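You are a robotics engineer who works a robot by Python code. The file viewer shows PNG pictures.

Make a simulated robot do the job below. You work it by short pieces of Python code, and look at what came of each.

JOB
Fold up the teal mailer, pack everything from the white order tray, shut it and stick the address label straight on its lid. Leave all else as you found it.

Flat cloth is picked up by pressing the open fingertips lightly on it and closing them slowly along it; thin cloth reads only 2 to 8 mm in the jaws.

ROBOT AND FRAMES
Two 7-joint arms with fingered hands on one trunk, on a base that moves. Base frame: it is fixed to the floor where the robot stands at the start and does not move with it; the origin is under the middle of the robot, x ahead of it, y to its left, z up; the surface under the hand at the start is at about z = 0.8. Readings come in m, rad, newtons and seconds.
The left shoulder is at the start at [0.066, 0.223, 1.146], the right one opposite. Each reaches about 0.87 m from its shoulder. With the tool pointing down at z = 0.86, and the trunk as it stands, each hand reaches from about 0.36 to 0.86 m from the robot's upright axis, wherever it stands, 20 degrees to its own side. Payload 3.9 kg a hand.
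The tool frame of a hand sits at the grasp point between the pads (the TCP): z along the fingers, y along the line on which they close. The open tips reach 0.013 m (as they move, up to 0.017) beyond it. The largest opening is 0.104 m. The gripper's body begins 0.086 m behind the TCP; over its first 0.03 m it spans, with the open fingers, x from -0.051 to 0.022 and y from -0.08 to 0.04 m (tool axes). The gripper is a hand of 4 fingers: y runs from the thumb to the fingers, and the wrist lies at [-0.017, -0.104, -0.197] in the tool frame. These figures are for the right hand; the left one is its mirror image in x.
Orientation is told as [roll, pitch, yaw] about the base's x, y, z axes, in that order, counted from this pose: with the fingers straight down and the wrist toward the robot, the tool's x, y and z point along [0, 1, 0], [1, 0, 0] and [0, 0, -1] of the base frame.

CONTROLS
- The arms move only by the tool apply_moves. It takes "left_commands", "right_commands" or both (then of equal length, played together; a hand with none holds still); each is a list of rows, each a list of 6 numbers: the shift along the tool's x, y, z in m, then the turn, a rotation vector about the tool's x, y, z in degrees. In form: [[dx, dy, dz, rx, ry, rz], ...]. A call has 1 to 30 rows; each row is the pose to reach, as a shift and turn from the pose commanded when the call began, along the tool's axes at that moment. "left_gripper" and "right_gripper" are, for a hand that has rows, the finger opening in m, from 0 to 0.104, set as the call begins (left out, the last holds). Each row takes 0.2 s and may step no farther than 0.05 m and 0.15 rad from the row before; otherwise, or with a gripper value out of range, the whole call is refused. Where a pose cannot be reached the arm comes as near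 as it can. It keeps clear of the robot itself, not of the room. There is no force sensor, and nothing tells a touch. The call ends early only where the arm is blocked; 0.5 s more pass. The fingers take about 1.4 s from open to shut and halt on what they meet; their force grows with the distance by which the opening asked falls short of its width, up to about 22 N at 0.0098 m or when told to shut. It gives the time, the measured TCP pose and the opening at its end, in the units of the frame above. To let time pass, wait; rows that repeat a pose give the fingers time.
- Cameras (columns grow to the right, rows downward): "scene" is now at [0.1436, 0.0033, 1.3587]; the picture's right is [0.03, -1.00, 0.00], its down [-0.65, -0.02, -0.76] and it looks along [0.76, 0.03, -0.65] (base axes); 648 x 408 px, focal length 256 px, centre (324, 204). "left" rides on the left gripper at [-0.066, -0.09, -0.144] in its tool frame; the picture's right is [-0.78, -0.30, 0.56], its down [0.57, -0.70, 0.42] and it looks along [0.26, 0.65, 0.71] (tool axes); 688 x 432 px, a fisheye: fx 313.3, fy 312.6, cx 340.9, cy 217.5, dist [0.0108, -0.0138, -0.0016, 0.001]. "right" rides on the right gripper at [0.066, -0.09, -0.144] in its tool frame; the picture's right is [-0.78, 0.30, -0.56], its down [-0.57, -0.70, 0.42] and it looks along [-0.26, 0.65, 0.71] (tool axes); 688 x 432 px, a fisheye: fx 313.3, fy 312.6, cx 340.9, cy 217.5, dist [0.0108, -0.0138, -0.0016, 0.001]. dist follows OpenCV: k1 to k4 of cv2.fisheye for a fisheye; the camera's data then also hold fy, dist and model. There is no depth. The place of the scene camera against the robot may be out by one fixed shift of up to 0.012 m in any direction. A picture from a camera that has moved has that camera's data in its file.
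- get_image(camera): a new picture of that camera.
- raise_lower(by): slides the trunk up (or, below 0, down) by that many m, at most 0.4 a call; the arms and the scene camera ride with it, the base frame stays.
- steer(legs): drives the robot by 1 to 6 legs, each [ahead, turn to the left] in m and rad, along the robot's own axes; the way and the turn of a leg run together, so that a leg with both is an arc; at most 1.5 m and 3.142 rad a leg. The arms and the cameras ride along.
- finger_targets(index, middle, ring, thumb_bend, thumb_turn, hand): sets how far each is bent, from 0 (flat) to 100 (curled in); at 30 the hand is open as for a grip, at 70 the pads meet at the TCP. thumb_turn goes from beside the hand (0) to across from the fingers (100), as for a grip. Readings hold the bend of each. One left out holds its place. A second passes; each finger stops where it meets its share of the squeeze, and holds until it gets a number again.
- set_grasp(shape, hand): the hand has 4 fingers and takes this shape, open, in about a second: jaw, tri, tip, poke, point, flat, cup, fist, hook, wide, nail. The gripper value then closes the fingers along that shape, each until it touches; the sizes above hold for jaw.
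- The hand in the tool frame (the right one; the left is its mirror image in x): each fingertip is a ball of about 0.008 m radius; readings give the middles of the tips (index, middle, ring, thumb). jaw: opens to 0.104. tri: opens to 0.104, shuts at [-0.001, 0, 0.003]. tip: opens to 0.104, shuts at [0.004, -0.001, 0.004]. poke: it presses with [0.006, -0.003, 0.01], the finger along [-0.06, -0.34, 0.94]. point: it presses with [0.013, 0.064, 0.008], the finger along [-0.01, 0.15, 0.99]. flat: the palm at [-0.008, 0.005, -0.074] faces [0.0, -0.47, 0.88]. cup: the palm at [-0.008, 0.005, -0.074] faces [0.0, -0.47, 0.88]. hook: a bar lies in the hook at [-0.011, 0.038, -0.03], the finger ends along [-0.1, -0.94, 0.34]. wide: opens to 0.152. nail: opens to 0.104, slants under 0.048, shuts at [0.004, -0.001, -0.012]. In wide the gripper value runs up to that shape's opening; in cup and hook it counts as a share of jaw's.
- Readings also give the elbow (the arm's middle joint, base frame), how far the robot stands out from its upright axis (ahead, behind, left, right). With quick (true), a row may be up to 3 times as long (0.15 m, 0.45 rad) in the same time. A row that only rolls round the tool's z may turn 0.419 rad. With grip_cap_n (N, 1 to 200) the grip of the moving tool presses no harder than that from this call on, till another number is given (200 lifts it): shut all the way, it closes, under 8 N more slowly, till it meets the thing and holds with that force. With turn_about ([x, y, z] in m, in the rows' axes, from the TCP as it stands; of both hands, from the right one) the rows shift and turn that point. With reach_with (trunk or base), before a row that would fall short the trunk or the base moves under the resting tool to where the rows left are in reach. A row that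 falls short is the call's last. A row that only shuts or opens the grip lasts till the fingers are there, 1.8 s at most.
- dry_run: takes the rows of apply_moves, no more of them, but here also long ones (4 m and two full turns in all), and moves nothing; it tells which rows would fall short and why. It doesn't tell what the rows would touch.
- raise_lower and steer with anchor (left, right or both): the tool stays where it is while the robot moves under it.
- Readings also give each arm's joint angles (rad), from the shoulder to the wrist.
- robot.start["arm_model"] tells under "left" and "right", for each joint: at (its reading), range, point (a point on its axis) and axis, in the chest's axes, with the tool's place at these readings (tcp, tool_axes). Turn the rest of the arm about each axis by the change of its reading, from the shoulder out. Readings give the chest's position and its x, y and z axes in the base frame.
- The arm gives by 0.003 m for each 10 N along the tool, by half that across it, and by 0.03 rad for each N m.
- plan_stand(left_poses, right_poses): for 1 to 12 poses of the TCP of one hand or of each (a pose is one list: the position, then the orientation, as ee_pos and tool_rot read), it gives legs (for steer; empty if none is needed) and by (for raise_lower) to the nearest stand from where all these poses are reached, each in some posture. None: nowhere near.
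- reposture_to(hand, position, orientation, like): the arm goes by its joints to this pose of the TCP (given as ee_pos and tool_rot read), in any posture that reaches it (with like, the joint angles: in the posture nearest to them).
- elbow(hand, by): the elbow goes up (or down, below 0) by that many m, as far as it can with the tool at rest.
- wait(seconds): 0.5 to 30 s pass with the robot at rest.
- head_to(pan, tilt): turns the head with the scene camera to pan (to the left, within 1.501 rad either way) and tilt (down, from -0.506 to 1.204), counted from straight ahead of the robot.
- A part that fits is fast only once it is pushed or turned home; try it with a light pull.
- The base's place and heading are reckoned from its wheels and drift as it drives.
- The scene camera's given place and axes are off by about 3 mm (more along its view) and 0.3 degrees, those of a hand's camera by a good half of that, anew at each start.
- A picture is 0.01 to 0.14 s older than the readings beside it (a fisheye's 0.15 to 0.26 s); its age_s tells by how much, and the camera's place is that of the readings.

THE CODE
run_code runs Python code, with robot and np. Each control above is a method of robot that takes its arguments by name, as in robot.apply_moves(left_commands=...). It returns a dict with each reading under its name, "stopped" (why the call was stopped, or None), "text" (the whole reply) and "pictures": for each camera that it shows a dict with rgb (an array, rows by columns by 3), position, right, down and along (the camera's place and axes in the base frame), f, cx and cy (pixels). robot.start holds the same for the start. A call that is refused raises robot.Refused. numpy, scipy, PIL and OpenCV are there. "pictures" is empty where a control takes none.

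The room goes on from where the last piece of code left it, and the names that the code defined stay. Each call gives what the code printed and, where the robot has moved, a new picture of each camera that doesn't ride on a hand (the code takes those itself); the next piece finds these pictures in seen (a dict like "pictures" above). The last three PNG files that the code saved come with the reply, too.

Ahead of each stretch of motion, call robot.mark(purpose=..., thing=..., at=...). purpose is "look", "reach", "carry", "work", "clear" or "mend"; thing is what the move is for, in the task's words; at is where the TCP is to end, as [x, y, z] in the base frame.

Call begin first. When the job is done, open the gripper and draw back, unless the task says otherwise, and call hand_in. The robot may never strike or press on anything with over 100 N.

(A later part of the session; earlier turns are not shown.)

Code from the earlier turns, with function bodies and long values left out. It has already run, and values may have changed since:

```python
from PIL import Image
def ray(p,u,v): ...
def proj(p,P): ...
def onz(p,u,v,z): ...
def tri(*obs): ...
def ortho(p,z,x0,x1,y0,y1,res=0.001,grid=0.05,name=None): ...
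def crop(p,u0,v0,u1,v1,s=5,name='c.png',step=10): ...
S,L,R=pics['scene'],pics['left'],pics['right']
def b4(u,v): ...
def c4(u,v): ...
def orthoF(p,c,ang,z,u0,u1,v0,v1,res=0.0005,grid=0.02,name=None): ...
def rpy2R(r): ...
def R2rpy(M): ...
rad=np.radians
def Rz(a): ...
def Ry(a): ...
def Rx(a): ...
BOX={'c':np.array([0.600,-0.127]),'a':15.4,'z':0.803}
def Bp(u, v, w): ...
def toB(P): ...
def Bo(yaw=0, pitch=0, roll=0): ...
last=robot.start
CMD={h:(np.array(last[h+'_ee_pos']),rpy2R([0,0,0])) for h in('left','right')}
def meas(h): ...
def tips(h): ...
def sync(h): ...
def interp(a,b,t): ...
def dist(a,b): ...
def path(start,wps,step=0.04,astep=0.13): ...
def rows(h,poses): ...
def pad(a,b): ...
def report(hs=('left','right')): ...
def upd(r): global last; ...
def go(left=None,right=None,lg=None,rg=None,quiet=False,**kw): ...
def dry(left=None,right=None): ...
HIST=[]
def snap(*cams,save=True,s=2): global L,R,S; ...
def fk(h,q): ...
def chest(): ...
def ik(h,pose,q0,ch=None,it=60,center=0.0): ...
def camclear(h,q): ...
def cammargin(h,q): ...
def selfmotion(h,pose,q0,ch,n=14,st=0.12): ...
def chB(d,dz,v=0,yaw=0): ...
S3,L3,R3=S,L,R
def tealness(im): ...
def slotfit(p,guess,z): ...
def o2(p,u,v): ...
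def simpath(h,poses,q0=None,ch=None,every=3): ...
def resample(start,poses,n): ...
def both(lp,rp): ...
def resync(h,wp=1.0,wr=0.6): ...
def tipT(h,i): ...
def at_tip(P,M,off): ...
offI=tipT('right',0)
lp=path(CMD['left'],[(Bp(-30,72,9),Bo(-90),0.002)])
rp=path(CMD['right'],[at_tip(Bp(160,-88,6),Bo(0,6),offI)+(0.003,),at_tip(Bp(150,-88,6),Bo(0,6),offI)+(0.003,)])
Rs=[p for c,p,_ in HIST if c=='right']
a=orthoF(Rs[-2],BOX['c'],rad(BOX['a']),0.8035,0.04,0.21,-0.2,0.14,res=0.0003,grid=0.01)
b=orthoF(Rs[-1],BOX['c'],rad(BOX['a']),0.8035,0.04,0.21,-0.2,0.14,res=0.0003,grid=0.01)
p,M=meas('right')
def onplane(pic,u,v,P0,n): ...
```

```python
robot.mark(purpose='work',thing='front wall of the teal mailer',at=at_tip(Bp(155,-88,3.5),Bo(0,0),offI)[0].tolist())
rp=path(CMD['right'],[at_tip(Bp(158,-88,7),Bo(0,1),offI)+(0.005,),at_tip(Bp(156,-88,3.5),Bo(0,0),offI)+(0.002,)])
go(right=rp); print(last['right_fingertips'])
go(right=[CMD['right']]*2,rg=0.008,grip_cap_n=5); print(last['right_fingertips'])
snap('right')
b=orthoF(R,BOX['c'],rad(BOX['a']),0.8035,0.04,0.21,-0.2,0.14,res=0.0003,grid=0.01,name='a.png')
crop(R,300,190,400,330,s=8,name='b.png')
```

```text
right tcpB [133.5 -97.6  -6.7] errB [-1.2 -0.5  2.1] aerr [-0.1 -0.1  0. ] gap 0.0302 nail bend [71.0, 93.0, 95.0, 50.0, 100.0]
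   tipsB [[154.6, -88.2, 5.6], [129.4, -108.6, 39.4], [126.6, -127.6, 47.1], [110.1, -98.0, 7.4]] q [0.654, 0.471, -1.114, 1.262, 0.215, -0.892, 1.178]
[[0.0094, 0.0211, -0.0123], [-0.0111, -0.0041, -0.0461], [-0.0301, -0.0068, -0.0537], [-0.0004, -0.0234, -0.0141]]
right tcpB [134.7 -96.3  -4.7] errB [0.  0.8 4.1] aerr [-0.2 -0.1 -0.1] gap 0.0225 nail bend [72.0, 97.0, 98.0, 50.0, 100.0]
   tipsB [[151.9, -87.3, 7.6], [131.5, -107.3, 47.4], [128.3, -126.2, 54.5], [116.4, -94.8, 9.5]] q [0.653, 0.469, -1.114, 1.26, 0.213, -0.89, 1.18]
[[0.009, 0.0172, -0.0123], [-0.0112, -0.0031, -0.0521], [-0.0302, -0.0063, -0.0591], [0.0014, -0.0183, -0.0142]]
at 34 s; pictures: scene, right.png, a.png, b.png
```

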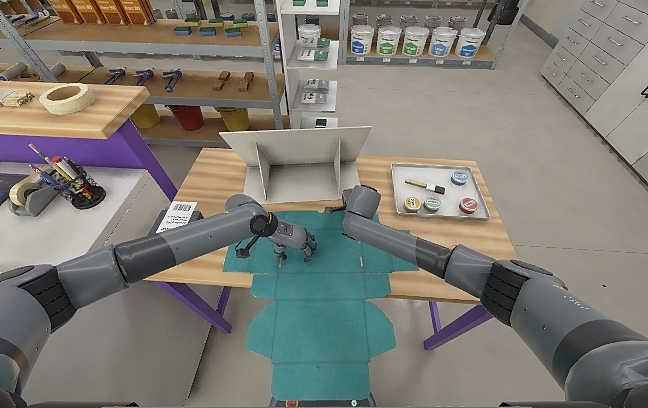

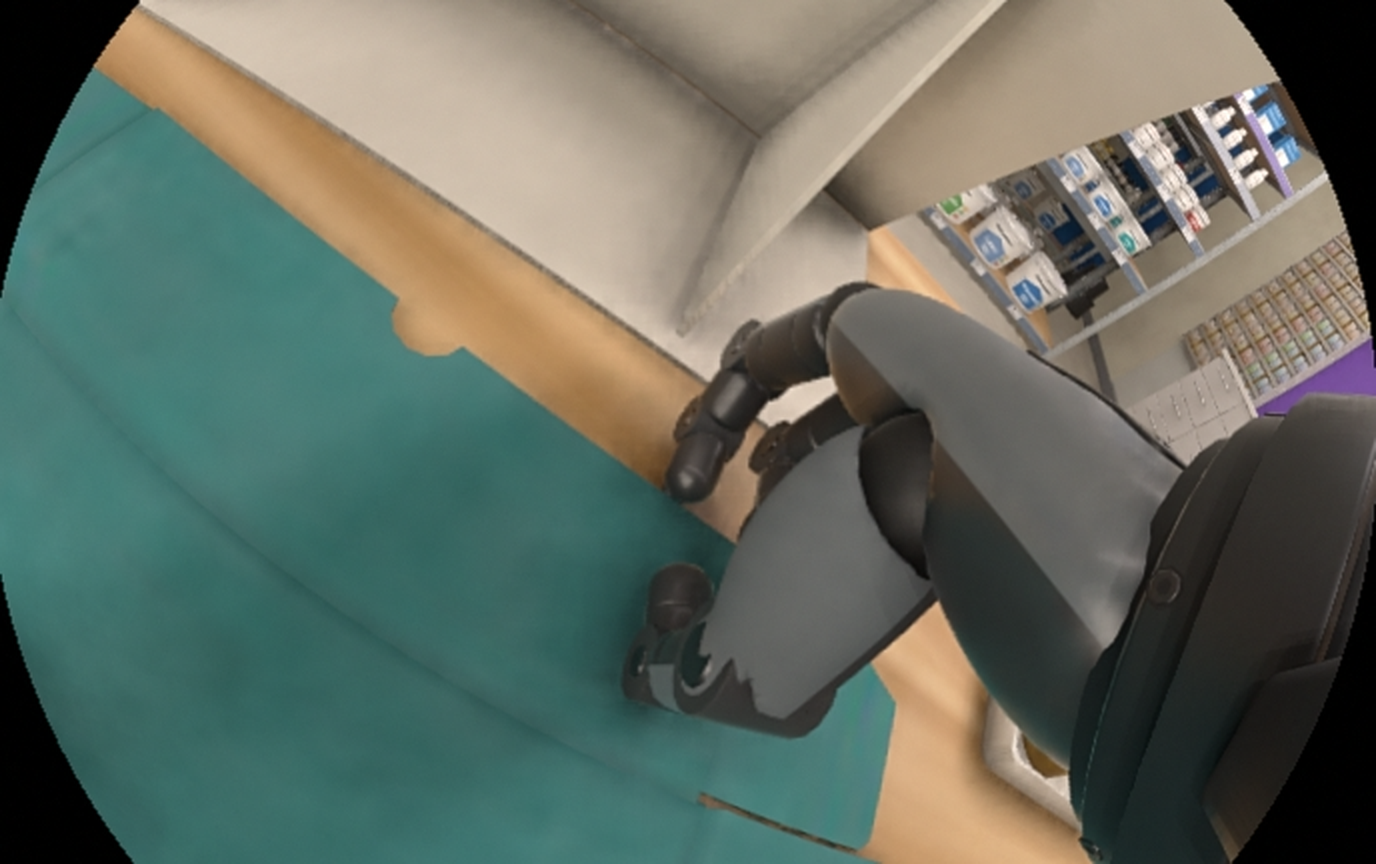

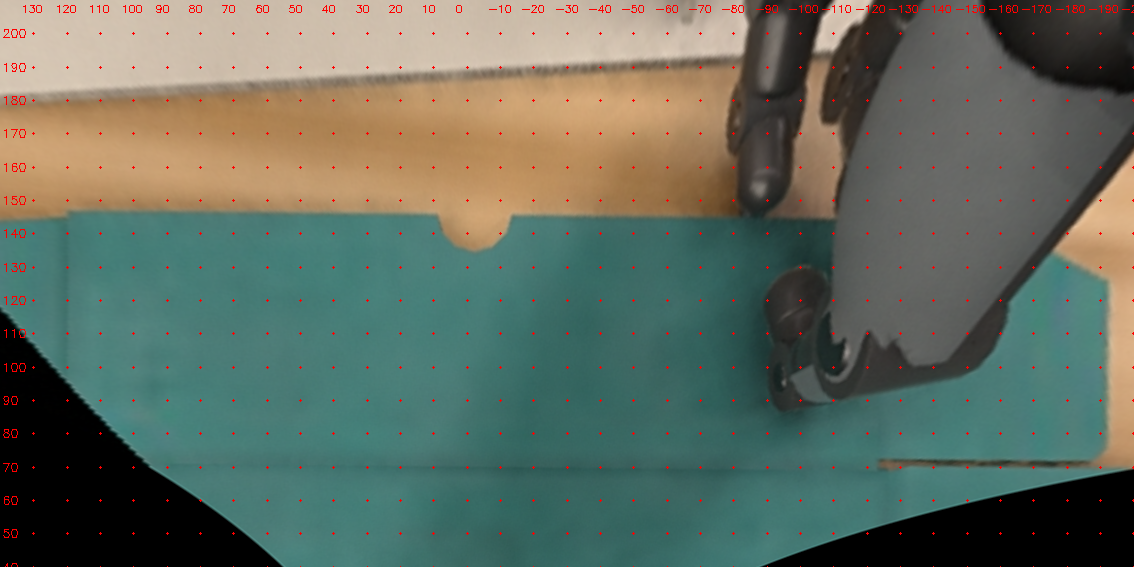

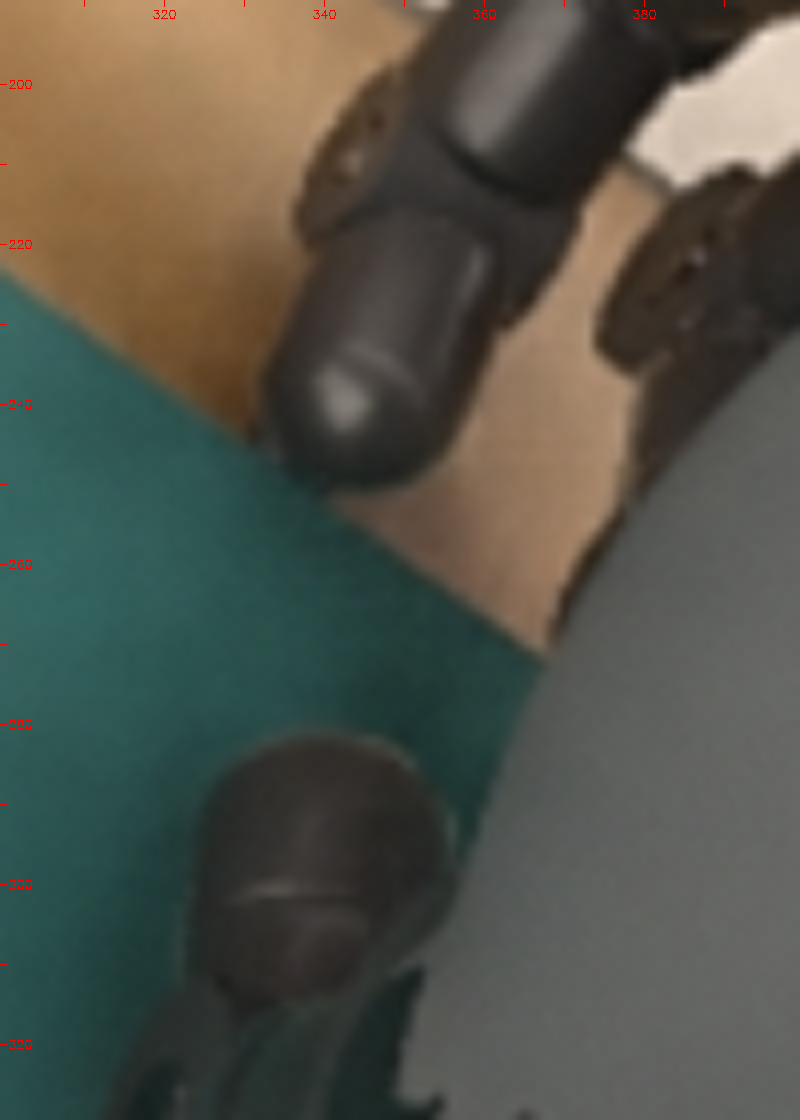

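```python
offN=np.array([0.009,0.0172-0.007,-0.0123+0.0085])   # nail edge in the tool frame
n0=toB(CMD['right'][0]+CMD['right'][1]@offN); print(n0)
robot.mark(purpose='work',thing='front wall of the teal mailer',at=at_tip(Bp(n0[0]-4,n0[1],7),Bo(0,8),offN)[0].tolist())
lp=path(CMD['left'],[(Bp(-30,72,7.5),Bo(-90),0.002)])
rp=[at_tip(Bp(n0[0]-du,n0[1],w),Bo(0,pt),offN) for du,w,pt in[(0,-5,0),(1,-4,2),(2,-3,4),(3,-2,6),(3.5,0,7),(4,2,8),(4,4,8),(4,7,8)]]
go(left=lp,right=rp); print(last['right_fingertips'])
snap('right')
b=orthoF(R,BOX['c'],rad(BOX['a']),0.8035,0.04,0.21,-0.2,0.14,res=0.0003,grid=0.01,name='a.png')
crop(R,300,190,400,330,s=8,name='b.png')
```

```text
[144.9 -88.1  -5. ]
left tcpB [-28.2  70.3  11.1] errB [ 1.8 -1.7  3.6] aerr [-0.1 -0.3  0.2] gap 0.051 jaw bend [52.0, 51.0, 51.0, 50.0, 100.0]
   tipsB [[-38.8, 38.8, 7.6], [-16.1, 37.3, 7.2], [4.2, 37.3, 10.5], [-28.0, 104.4, 9.6]] q [0.59, 0.838, -1.065, 1.751, 1.398, -0.84, -0.812]
right tcpB [128.2 -97.9   4.8] errB [-2.  -0.8  0.1] aerr [ 0.1 -0.1 -0.1] gap 0.0079 nail bend [74.0, 93.0, 95.0, 50.0, 100.0]
   tipsB [[140.0, -90.4, 14.7], [130.0, -109.2, 51.1], [128.3, -127.7, 59.6], [118.0, -96.8, 19.2]] q [0.728, 0.482, -1.11, 1.269, 0.449, -0.99, 1.061]
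[[0.0075, 0.0103, -0.0114], [-0.0113, -0.0046, -0.0461], [-0.0298, -0.0074, -0.0543], [0.001, -0.0121, -0.0129]]
at 36 s; pictures: scene, right.png, a.png, b.png
```

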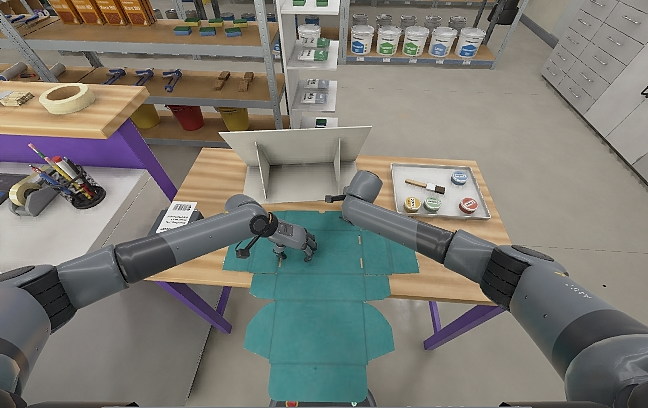

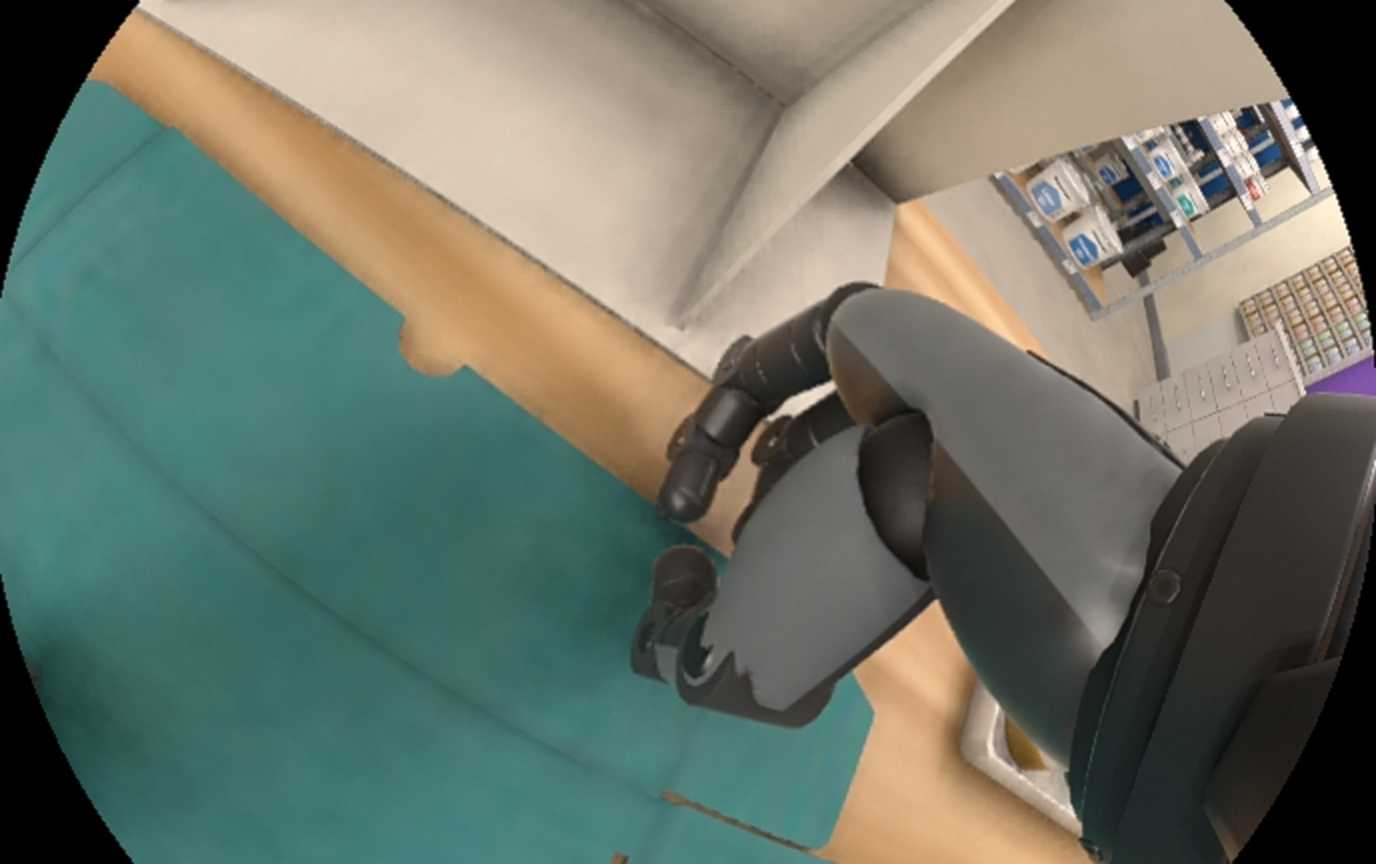

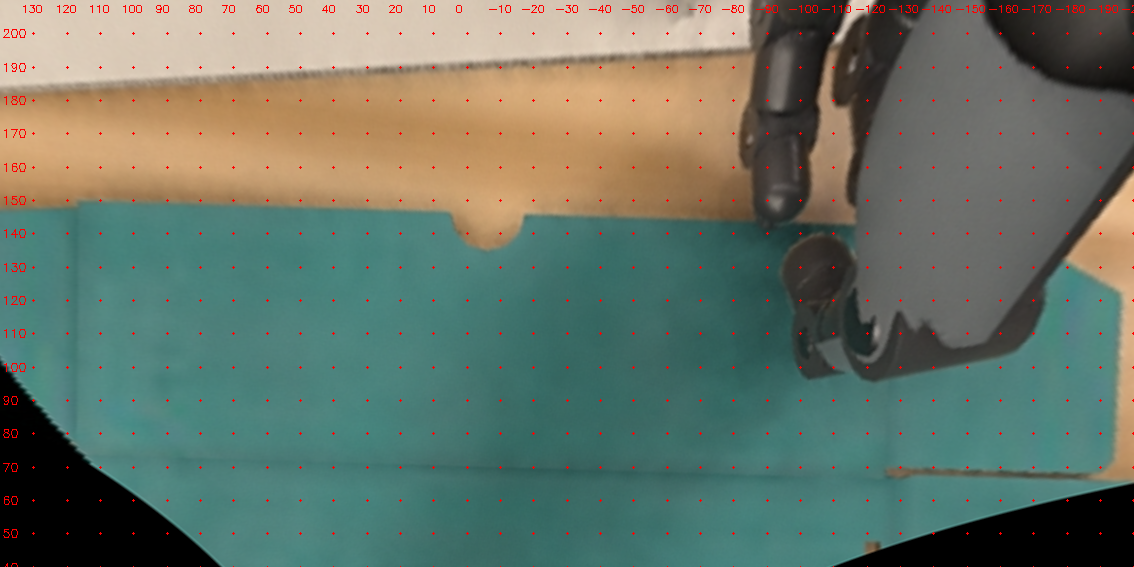

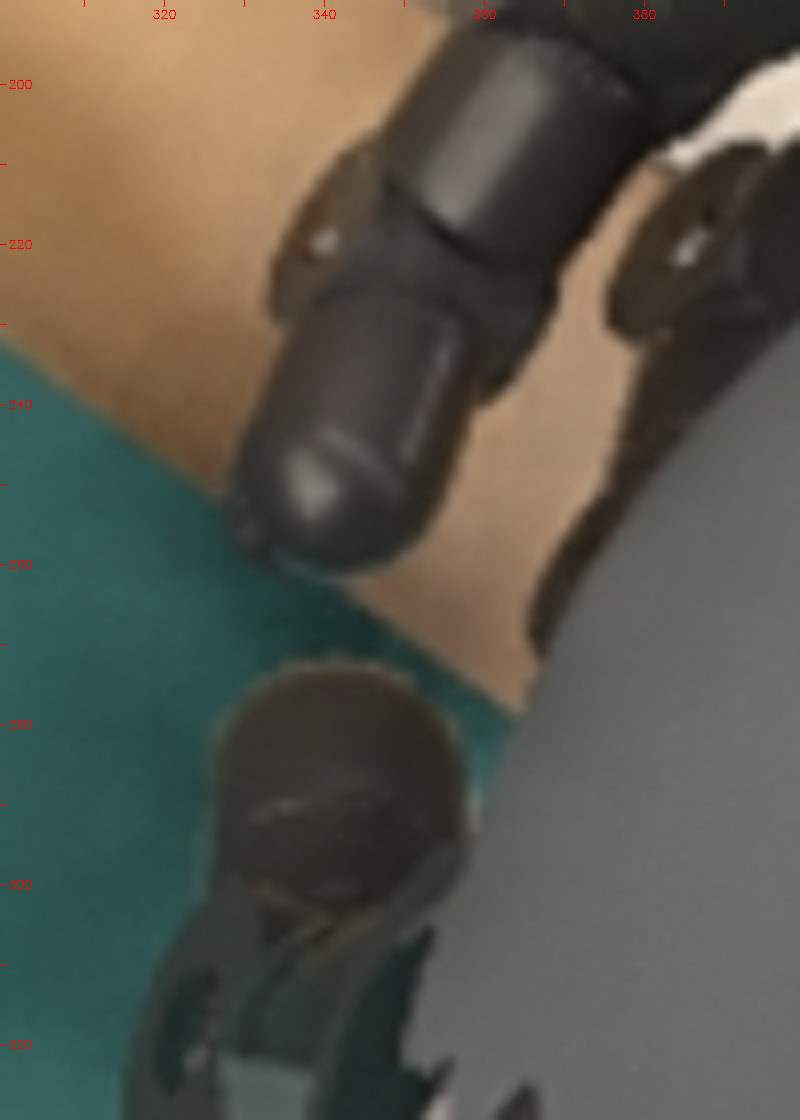

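```python
snap('scene','left',save=False)
print('lid spot',toB(tri(o2(S3,638,733),(L3,*proj(L3,Bp(-302,-2,0))))[0]))
print('scene slots',[r and tuple(map(float,r[:2])) for r in slotfit(S,[(39,116),(-39,116),(39,-116),(-39,-116)],0.8035)], [r and tuple(map(float,r[:2])) for r in slotfit(S3,[(39,116),(-39,116),(39,-116),(-39,-116)],0.8035)])
print('table edge',toB(onz(*o2(S3,261,550),0.802)).round(0),toB(onz(*o2(S3,1075,609),0.802)).round(0),toB(onz(*o2(L3,1108,650),0.802)).round(0),toB(onz(*o2(L3,1188,230),0.802)).round(0))
lp=path(CMD['left'],[(Bp(-35,72,24),Bo(-90),0.02),(Bp(-165,62,26),Bo(-90)),(Bp(-172,60,14),Bo(-90),0.008)])
simpath('left',lp,every=2)
```

```text
lid spot [-296.80689385    6.32057007   14.43834099]
scene slots [None, (-30.2, 119.9), (31.0, -117.5), (-44.7, -115.1)] [(38.6, 119.7), (-37.3, 119.7), (39.5, -115.0), (-36.5, -115.1)]
table edge [-70. 534.  -1.] [-168. -561.   -1.] [-103.  190.   -1.] [-140. -203.   -1.]
l 0 [ 0.59  0.87 -1.06  1.81  1.4  -0.85 -0.78] err 0.0000 elbowB [-261.  406.  333.] lim 0.71 cam 17
l 2 [ 0.48  0.97 -1.1   2.03  1.22 -0.79 -0.62] err 0.0000 elbowB [-294.  431.  334.] lim 0.48 cam 17
l 4 [ 0.35  1.03 -1.14  2.21  1.01 -0.76 -0.48] err 0.0000 elbowB [-329.  448.  334.] lim 0.31 cam 16
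l 6 [ 0.33  1.02 -1.16  2.19  0.97 -0.75 -0.48] err 0.0001 elbowB [-333.  445.  327.] lim 0.33 cam 17
at 36 s; pictures: none, as the robot has not moved
```

```python
robot.mark(purpose='reach',thing='overhanging part of the teal mailer',at=Bp(-172,60,14).tolist())
rp=path(CMD['right'],[(Bp(135,-97,30),Bo(0,0),0.015)])
lp,rp=both(lp,rp)
go(left=lp,right=rp,grip_cap_n=200)
upd(robot.set_grasp(shape='hook',hand='right')); print(last['right_fingertips'],last['right_bend'],last['right_finger_gap'])
snap('right','left')
```

```text
left tcpB [-169.3   59.6   13.3] errB [ 2.7 -0.4 -0.7] aerr [ 0.1 -0.2  0.3] gap 0.0498 jaw bend [50.0, 51.0, 51.0, 51.0, 100.0]
   tipsB [[-179.7, 26.9, 8.7], [-158.5, 27.1, 9.0], [-136.9, 26.7, 12.5], [-170.4, 94.2, 10.3]] q [0.314, 1.007, -1.143, 2.183, 0.962, -0.75, -0.485]
right tcpB [134.6 -96.   29.2] errB [-0.4  1.  -0.8] aerr [-0.1 -0.1 -0.2] gap 0.0079 nail bend [74.0, 93.0, 95.0, 50.0, 100.0]
   tipsB [[144.9, -88.5, 40.6], [129.9, -107.1, 75.3], [127.0, -125.6, 83.6], [122.5, -94.9, 42.1]] q [0.675, 0.534, -1.098, 1.389, 0.262, -0.977, 1.168]
[[0.0104, 0.0354, -0.0161], [-0.0105, 0.0394, -0.0099], [-0.0334, 0.0354, -0.0137], [0.0501, 0.048, -0.0413]] [58.0, 51.0, 54.0, 36.0, 13.0] 0.0401
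at 40 s; pictures: scene, right.png, left.png
```

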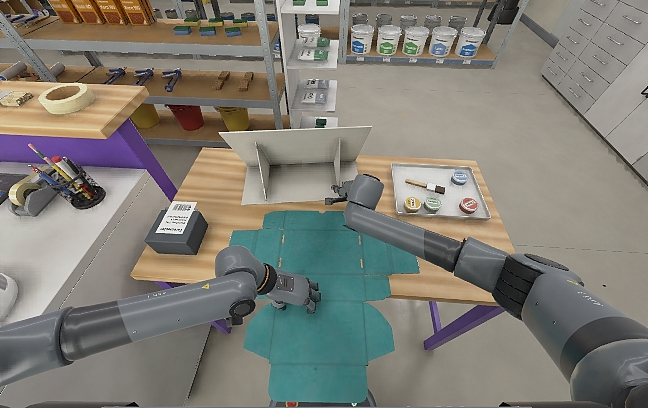

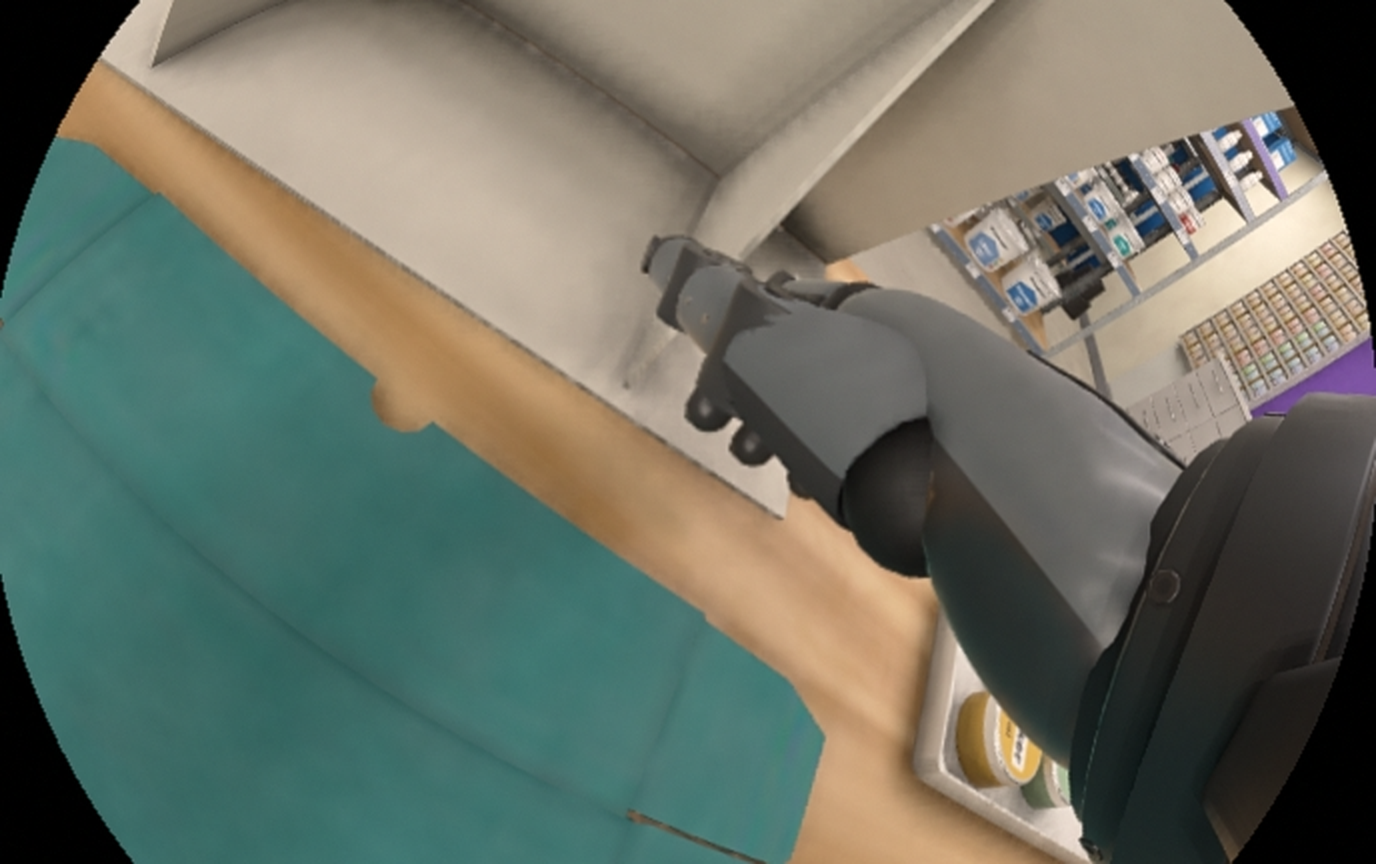

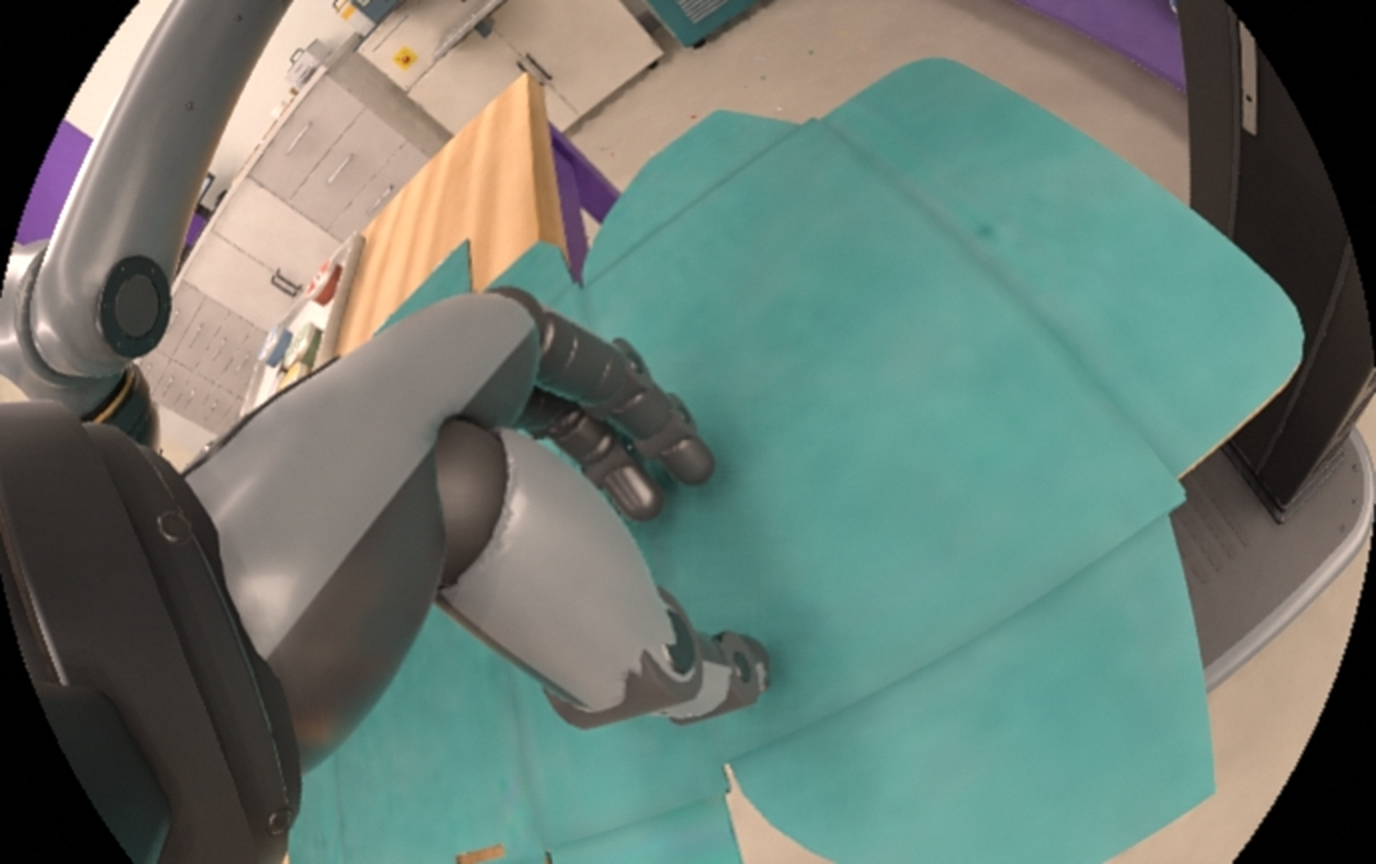

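```python
robot.mark(purpose='work',thing='teal mailer, tip its front wall off the table',at=Bp(-174,60,6).tolist())
lp=path(CMD['left'],[(Bp(-174,60,6.5),Bo(-90),0.002)])
rp=path(CMD['right'],[(Bp(130,-95,0),Bo(0,0),0.01)])
go(left=lp,right=rp)
snap('right','left')
b=orthoF(R,BOX['c'],rad(BOX['a']),0.8035,0.04,0.21,-0.2,0.14,res=0.0003,grid=0.01,name='a.png')
```

```text
left tcpB [-170.4   60.5    5.9] errB [ 3.6  0.5 -0.6] aerr [-0.  -0.3  0.3] gap 0.0498 jaw bend [50.0, 51.0, 51.0, 51.0, 100.0]
   tipsB [[-180.8, 27.7, 1.3], [-159.3, 28.0, 1.9], [-138.0, 27.5, 5.2], [-171.5, 95.0, 2.8]] q [0.307, 0.998, -1.152, 2.168, 0.949, -0.74, -0.492]
right tcpB [129.9 -95.5   1.4] errB [-0.1 -0.5  1.4] aerr [-0.1 -0.1 -0.1] gap 0.0401 hook bend [60.0, 52.0, 58.0, 36.0, 13.0]
   tipsB [[163.6, -85.4, 17.6], [168.4, -107.2, 11.8], [162.3, -128.9, 16.8], [178.1, -44.6, 43.3]] q [0.651, 0.492, -1.115, 1.309, 0.216, -0.918, 1.189]
at 42 s; pictures: scene, right.png, left.png, a.png
```

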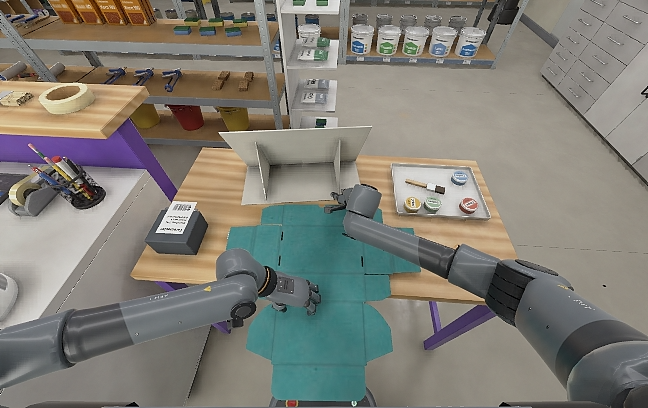

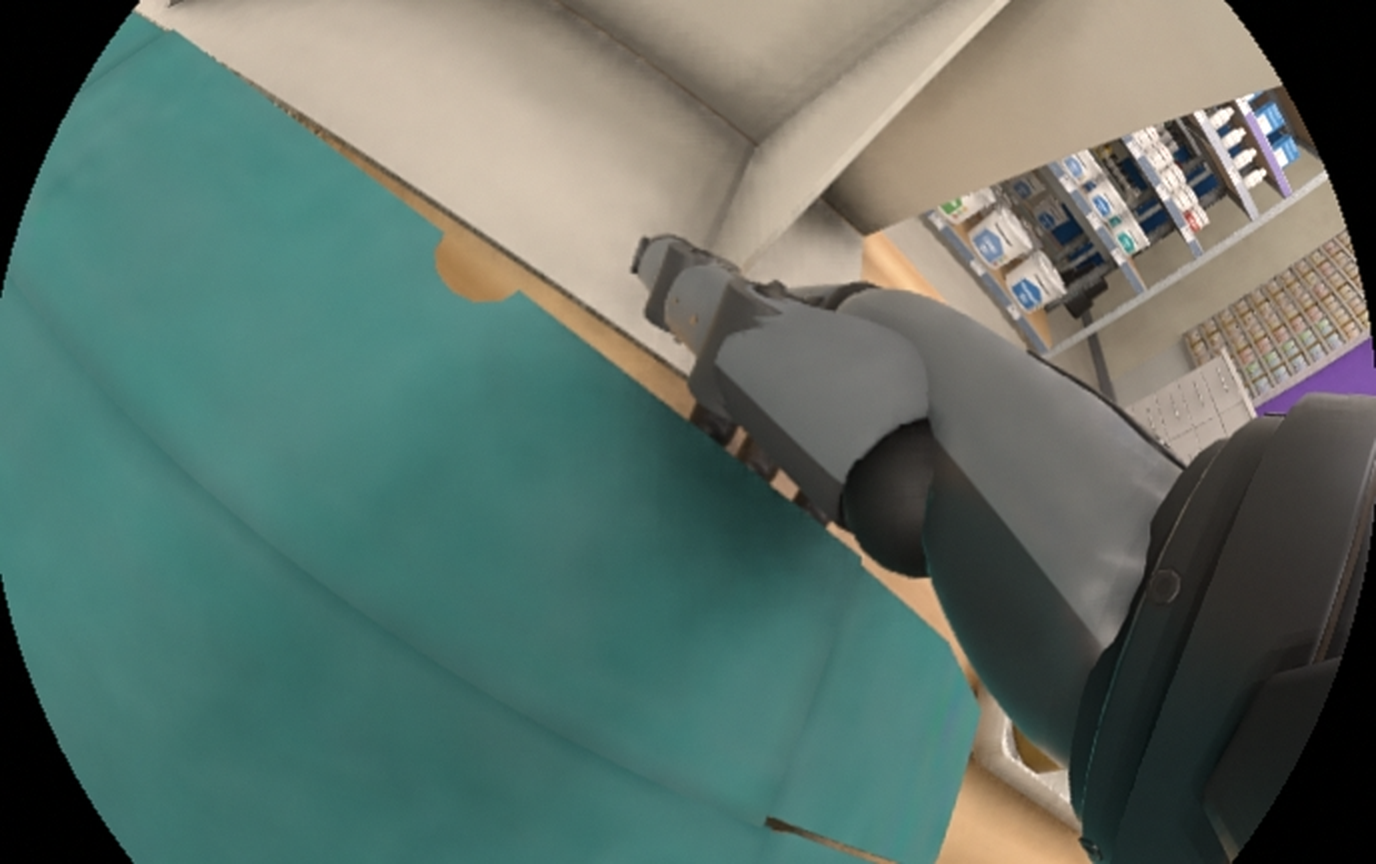

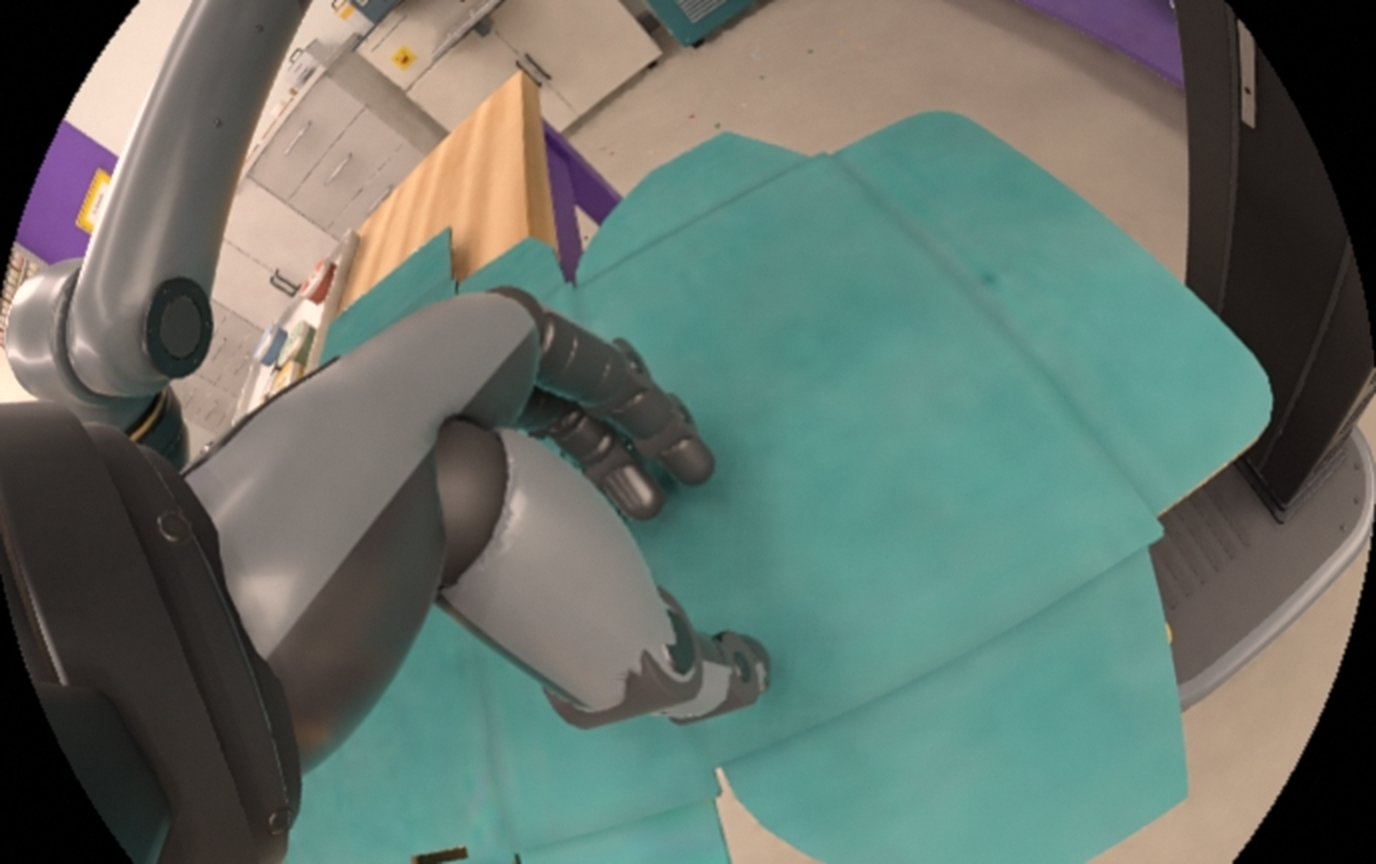

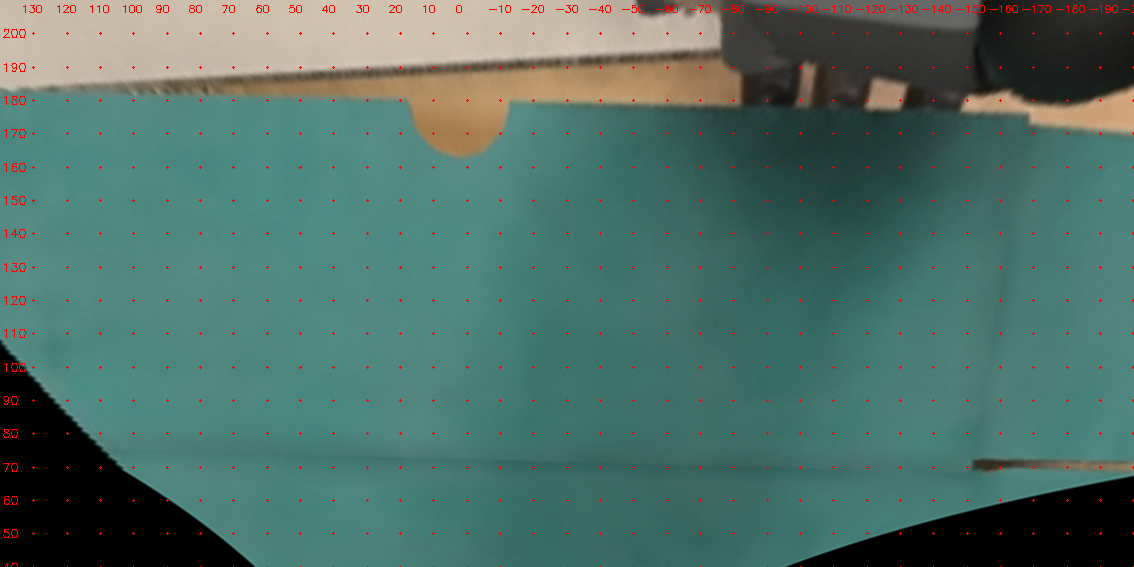

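```python
resync('left',0.8,0.3)
robot.mark(purpose='reach',thing='front wall of the teal mailer',at=Bp(99,-93,0).tolist())
lp=path(CMD['left'],[(Bp(-171,60,7),Bo(-90),0.002)])
rp=path(CMD['right'],[(Bp(99,-93,0),Bo(0,0),0.01)])
go(left=lp,right=rp,quiet=True)
robot.mark(purpose='reach',thing='base of the teal mailer, to hold it down',at=Bp(-32,70,9).tolist())
lp=path(CMD['left'],[(Bp(-170,60,16),Bo(-90),0.005),(Bp(-150,62,34),Bo(-90),0.03),(Bp(-45,70,38),Bo(-90)),(Bp(-32,70,26),Bo(-90),0.02),(Bp(-32,70,14),Bo(-90),0.005),(Bp(-32,70,9),Bo(-90),0.003)])
go(left=lp); report(['right'])
snap('right','left')
print([r and tuple(map(float,r[:2])) for r in slotfit(L,[(39,116),(-39,116),(-45,-116)],0.8035)])
b=orthoF(R,BOX['c'],rad(BOX['a']),0.8035,-0.02,0.21,-0.2,0.14,res=0.0003,grid=0.01,name='a.png')
```

```text
left tcpB [-31.6  67.7  15.3] errB [ 0.4 -2.3  6.3] aerr [-0.2 -0.5 -0.1] gap 0.0504 jaw bend [50.0, 52.0, 51.0, 50.0, 100.0]
   tipsB [[-42.2, 35.0, 10.8], [-20.7, 35.7, 12.8], [0.5, 34.5, 14.8], [-32.6, 102.3, 12.1]] q [0.583, 0.845, -1.061, 1.772, 1.389, -0.838, -0.803]
right tcpB [ 97.8 -94.2  -0.6] errB [-1.2 -1.2 -0.6] aerr [-0.2  0.2 -0.2] gap 0.0401 hook bend [59.0, 52.0, 58.0, 36.0, 13.0]
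   tipsB [[131.6, -84.0, 15.4], [136.3, -105.9, 9.6], [130.1, -127.5, 14.6], [146.2, -43.3, 41.1]] q [0.593, 0.546, -1.133, 1.438, 0.168, -0.969, 1.241]
[(43.1, 111.8), (-30.7, 110.6), (-48.1, -121.1)]
at 46 s; pictures: scene, right.png, left.png, a.png
```

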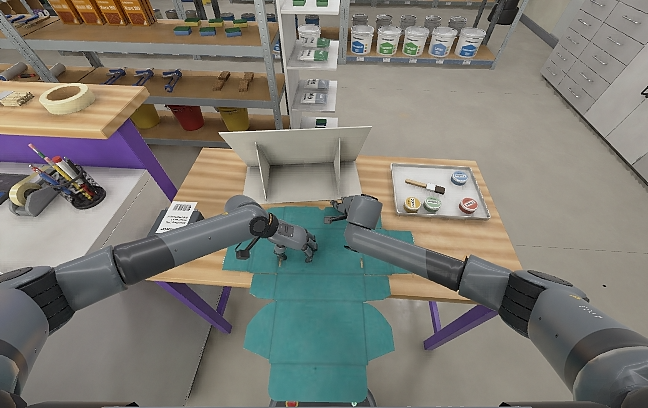

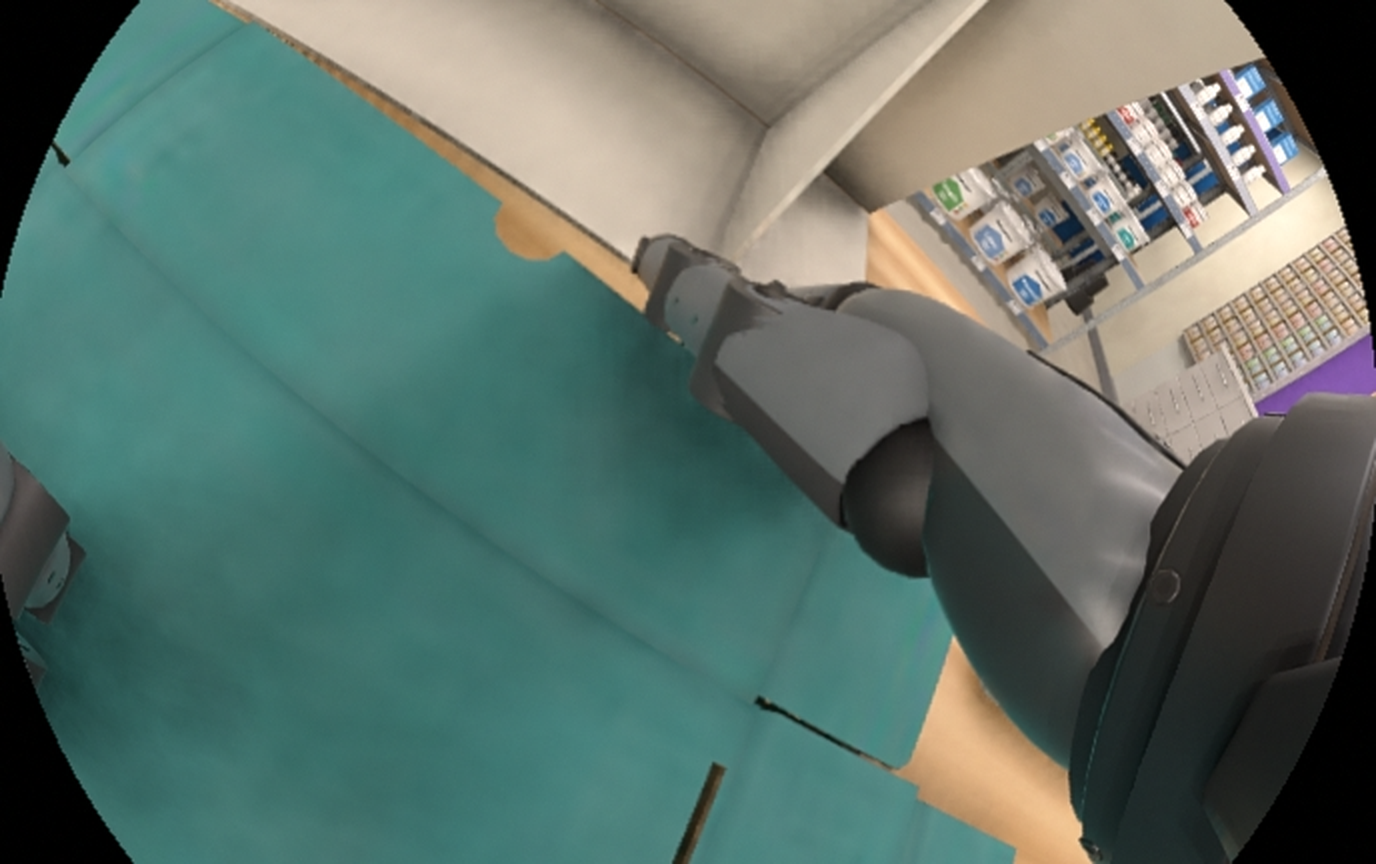

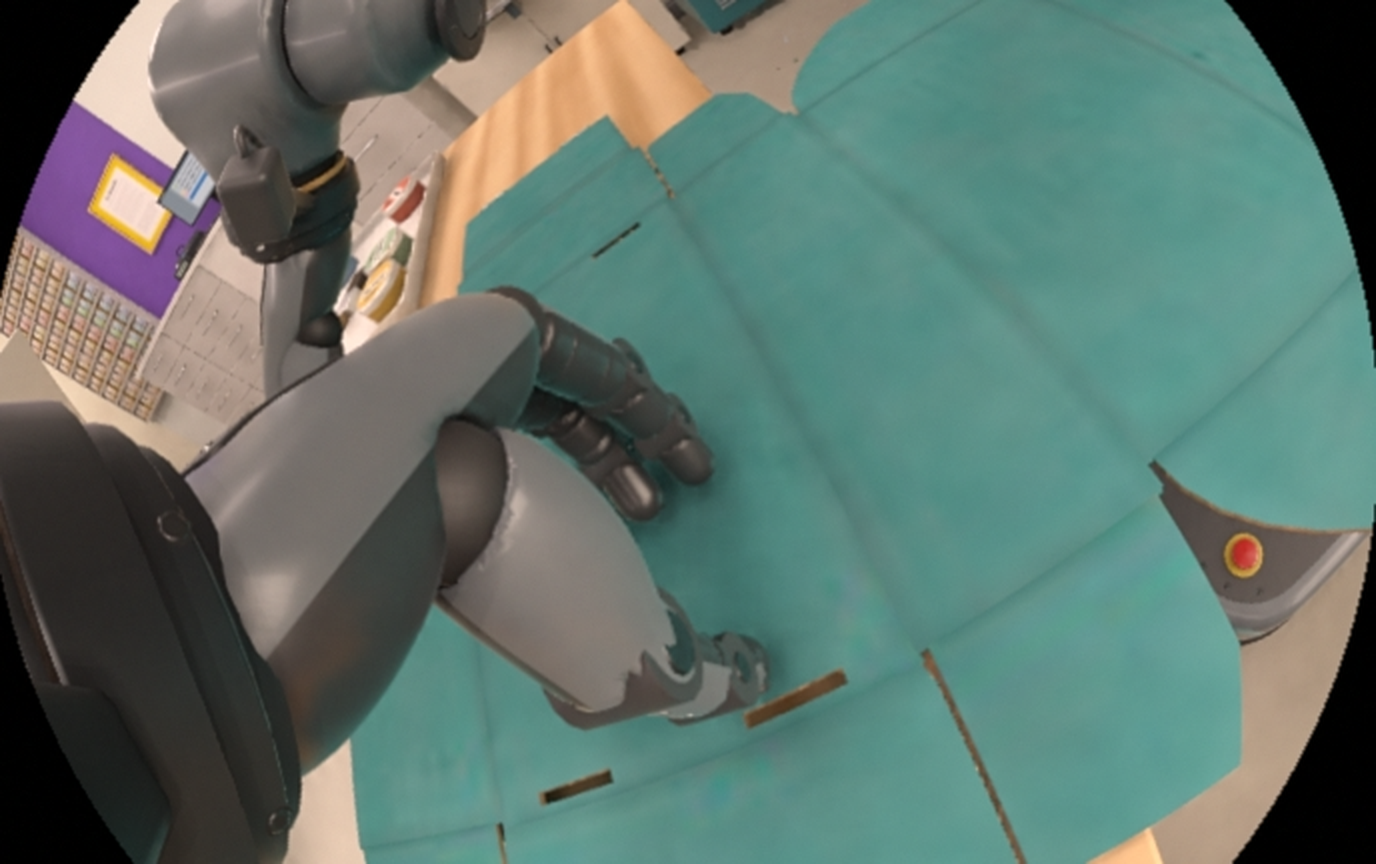

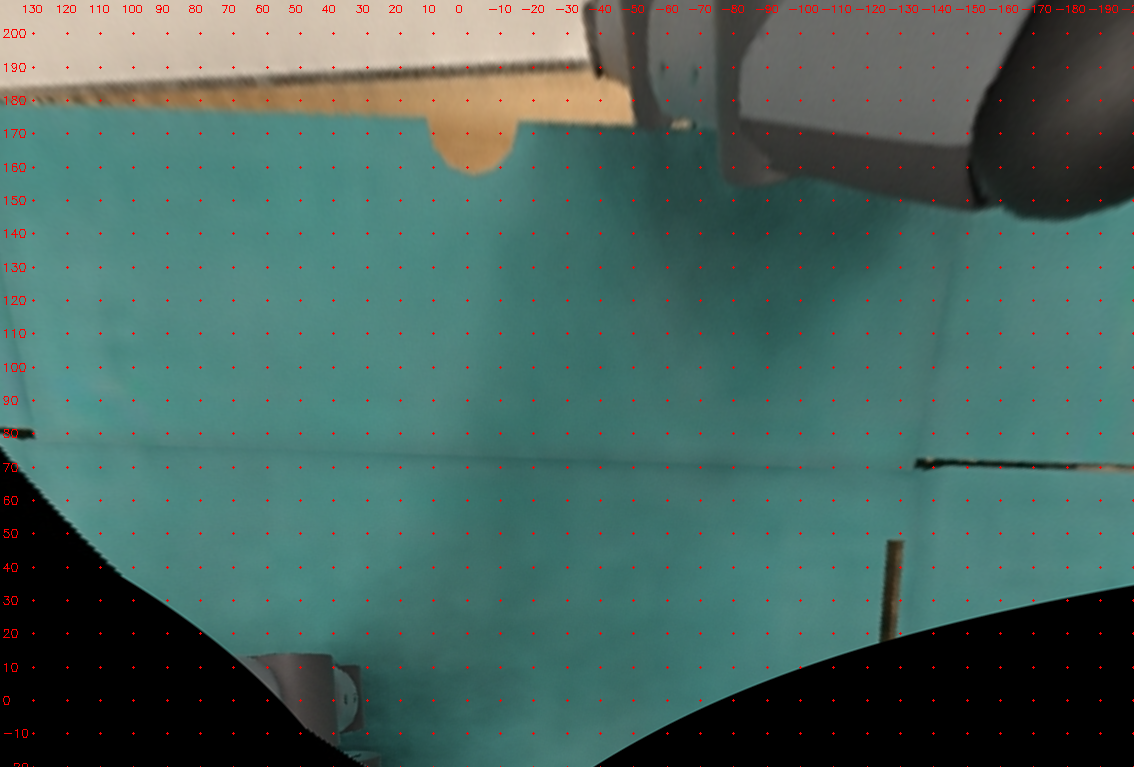

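```python
P=Bp(-2,-1,0); BOX.update(c=P[:2],a=BOX['a']-1.9)
print(toB(CMD['left'][0]),toB(CMD['right'][0]),toB(tips('right')).round(1))
offH=tipT('right',0); MR=CMD['right'][1]; ML=CMD['left'][1]
t0=toB(CMD['right'][0]+MR@offH); print(t0)
def arcF(ph,rho=63,v=t0[1]): return at_tip(Bp(73+rho*np.cos(rad(ph)),v,rho*np.sin(rad(ph))),MR,offH)
robot.mark(purpose='work',thing='front wall of the teal mailer',at=arcF(55)[0].tolist())
lp=[(CMD['left'][0]+[0,0,-0.001],ML),(CMD['left'][0]+[0,0,-0.002],ML)]
rp=[arcF(p) for p in (16,19,24,30,36,42,48,55)]
go(left=lp,right=rp)
snap('right','left')
b=orthoF(R,BOX['c'],rad(BOX['a']),0.8035,-0.02,0.21,-0.2,0.14,res=0.0003,grid=0.01,name='a.png')
```

```text
[-32.33752414  69.96630998   9.        ] [103.99474822 -88.60074685   0.        ] [[ 136.2  -78.6   15.4]
 [ 141.7 -100.2    9.6]
 [ 136.2 -122.1   14.6]
 [ 149.5  -37.4   41.1]]
[137.33803768 -77.28902514  16.2       ]
left tcpB [-32.4  68.7  14.5] errB [-0.  -1.3  7.5] aerr [-0.5 -0.6 -0.1] gap 0.0497 jaw bend [50.0, 51.0, 51.0, 50.0, 100.0]
   tipsB [[-41.9, 35.6, 10.2], [-20.5, 37.0, 11.0], [0.9, 36.6, 14.3], [-34.4, 103.2, 11.1]] q [0.581, 0.845, -1.061, 1.772, 1.393, -0.836, -0.81]
right tcpB [ 75.1 -90.   35.3] errB [-0.7 -1.4 -0.1] aerr [-0.2  0.2 -0.3] gap 0.0401 hook bend [59.0, 52.0, 58.0, 36.0, 13.0]
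   tipsB [[108.6, -78.8, 51.3], [114.0, -100.5, 45.4], [108.5, -122.3, 50.5], [121.9, -37.6, 76.9]] q [0.548, 0.627, -1.096, 1.653, 0.164, -1.093, 1.241]
at 48 s; pictures: scene, right.png, left.png, a.png
```

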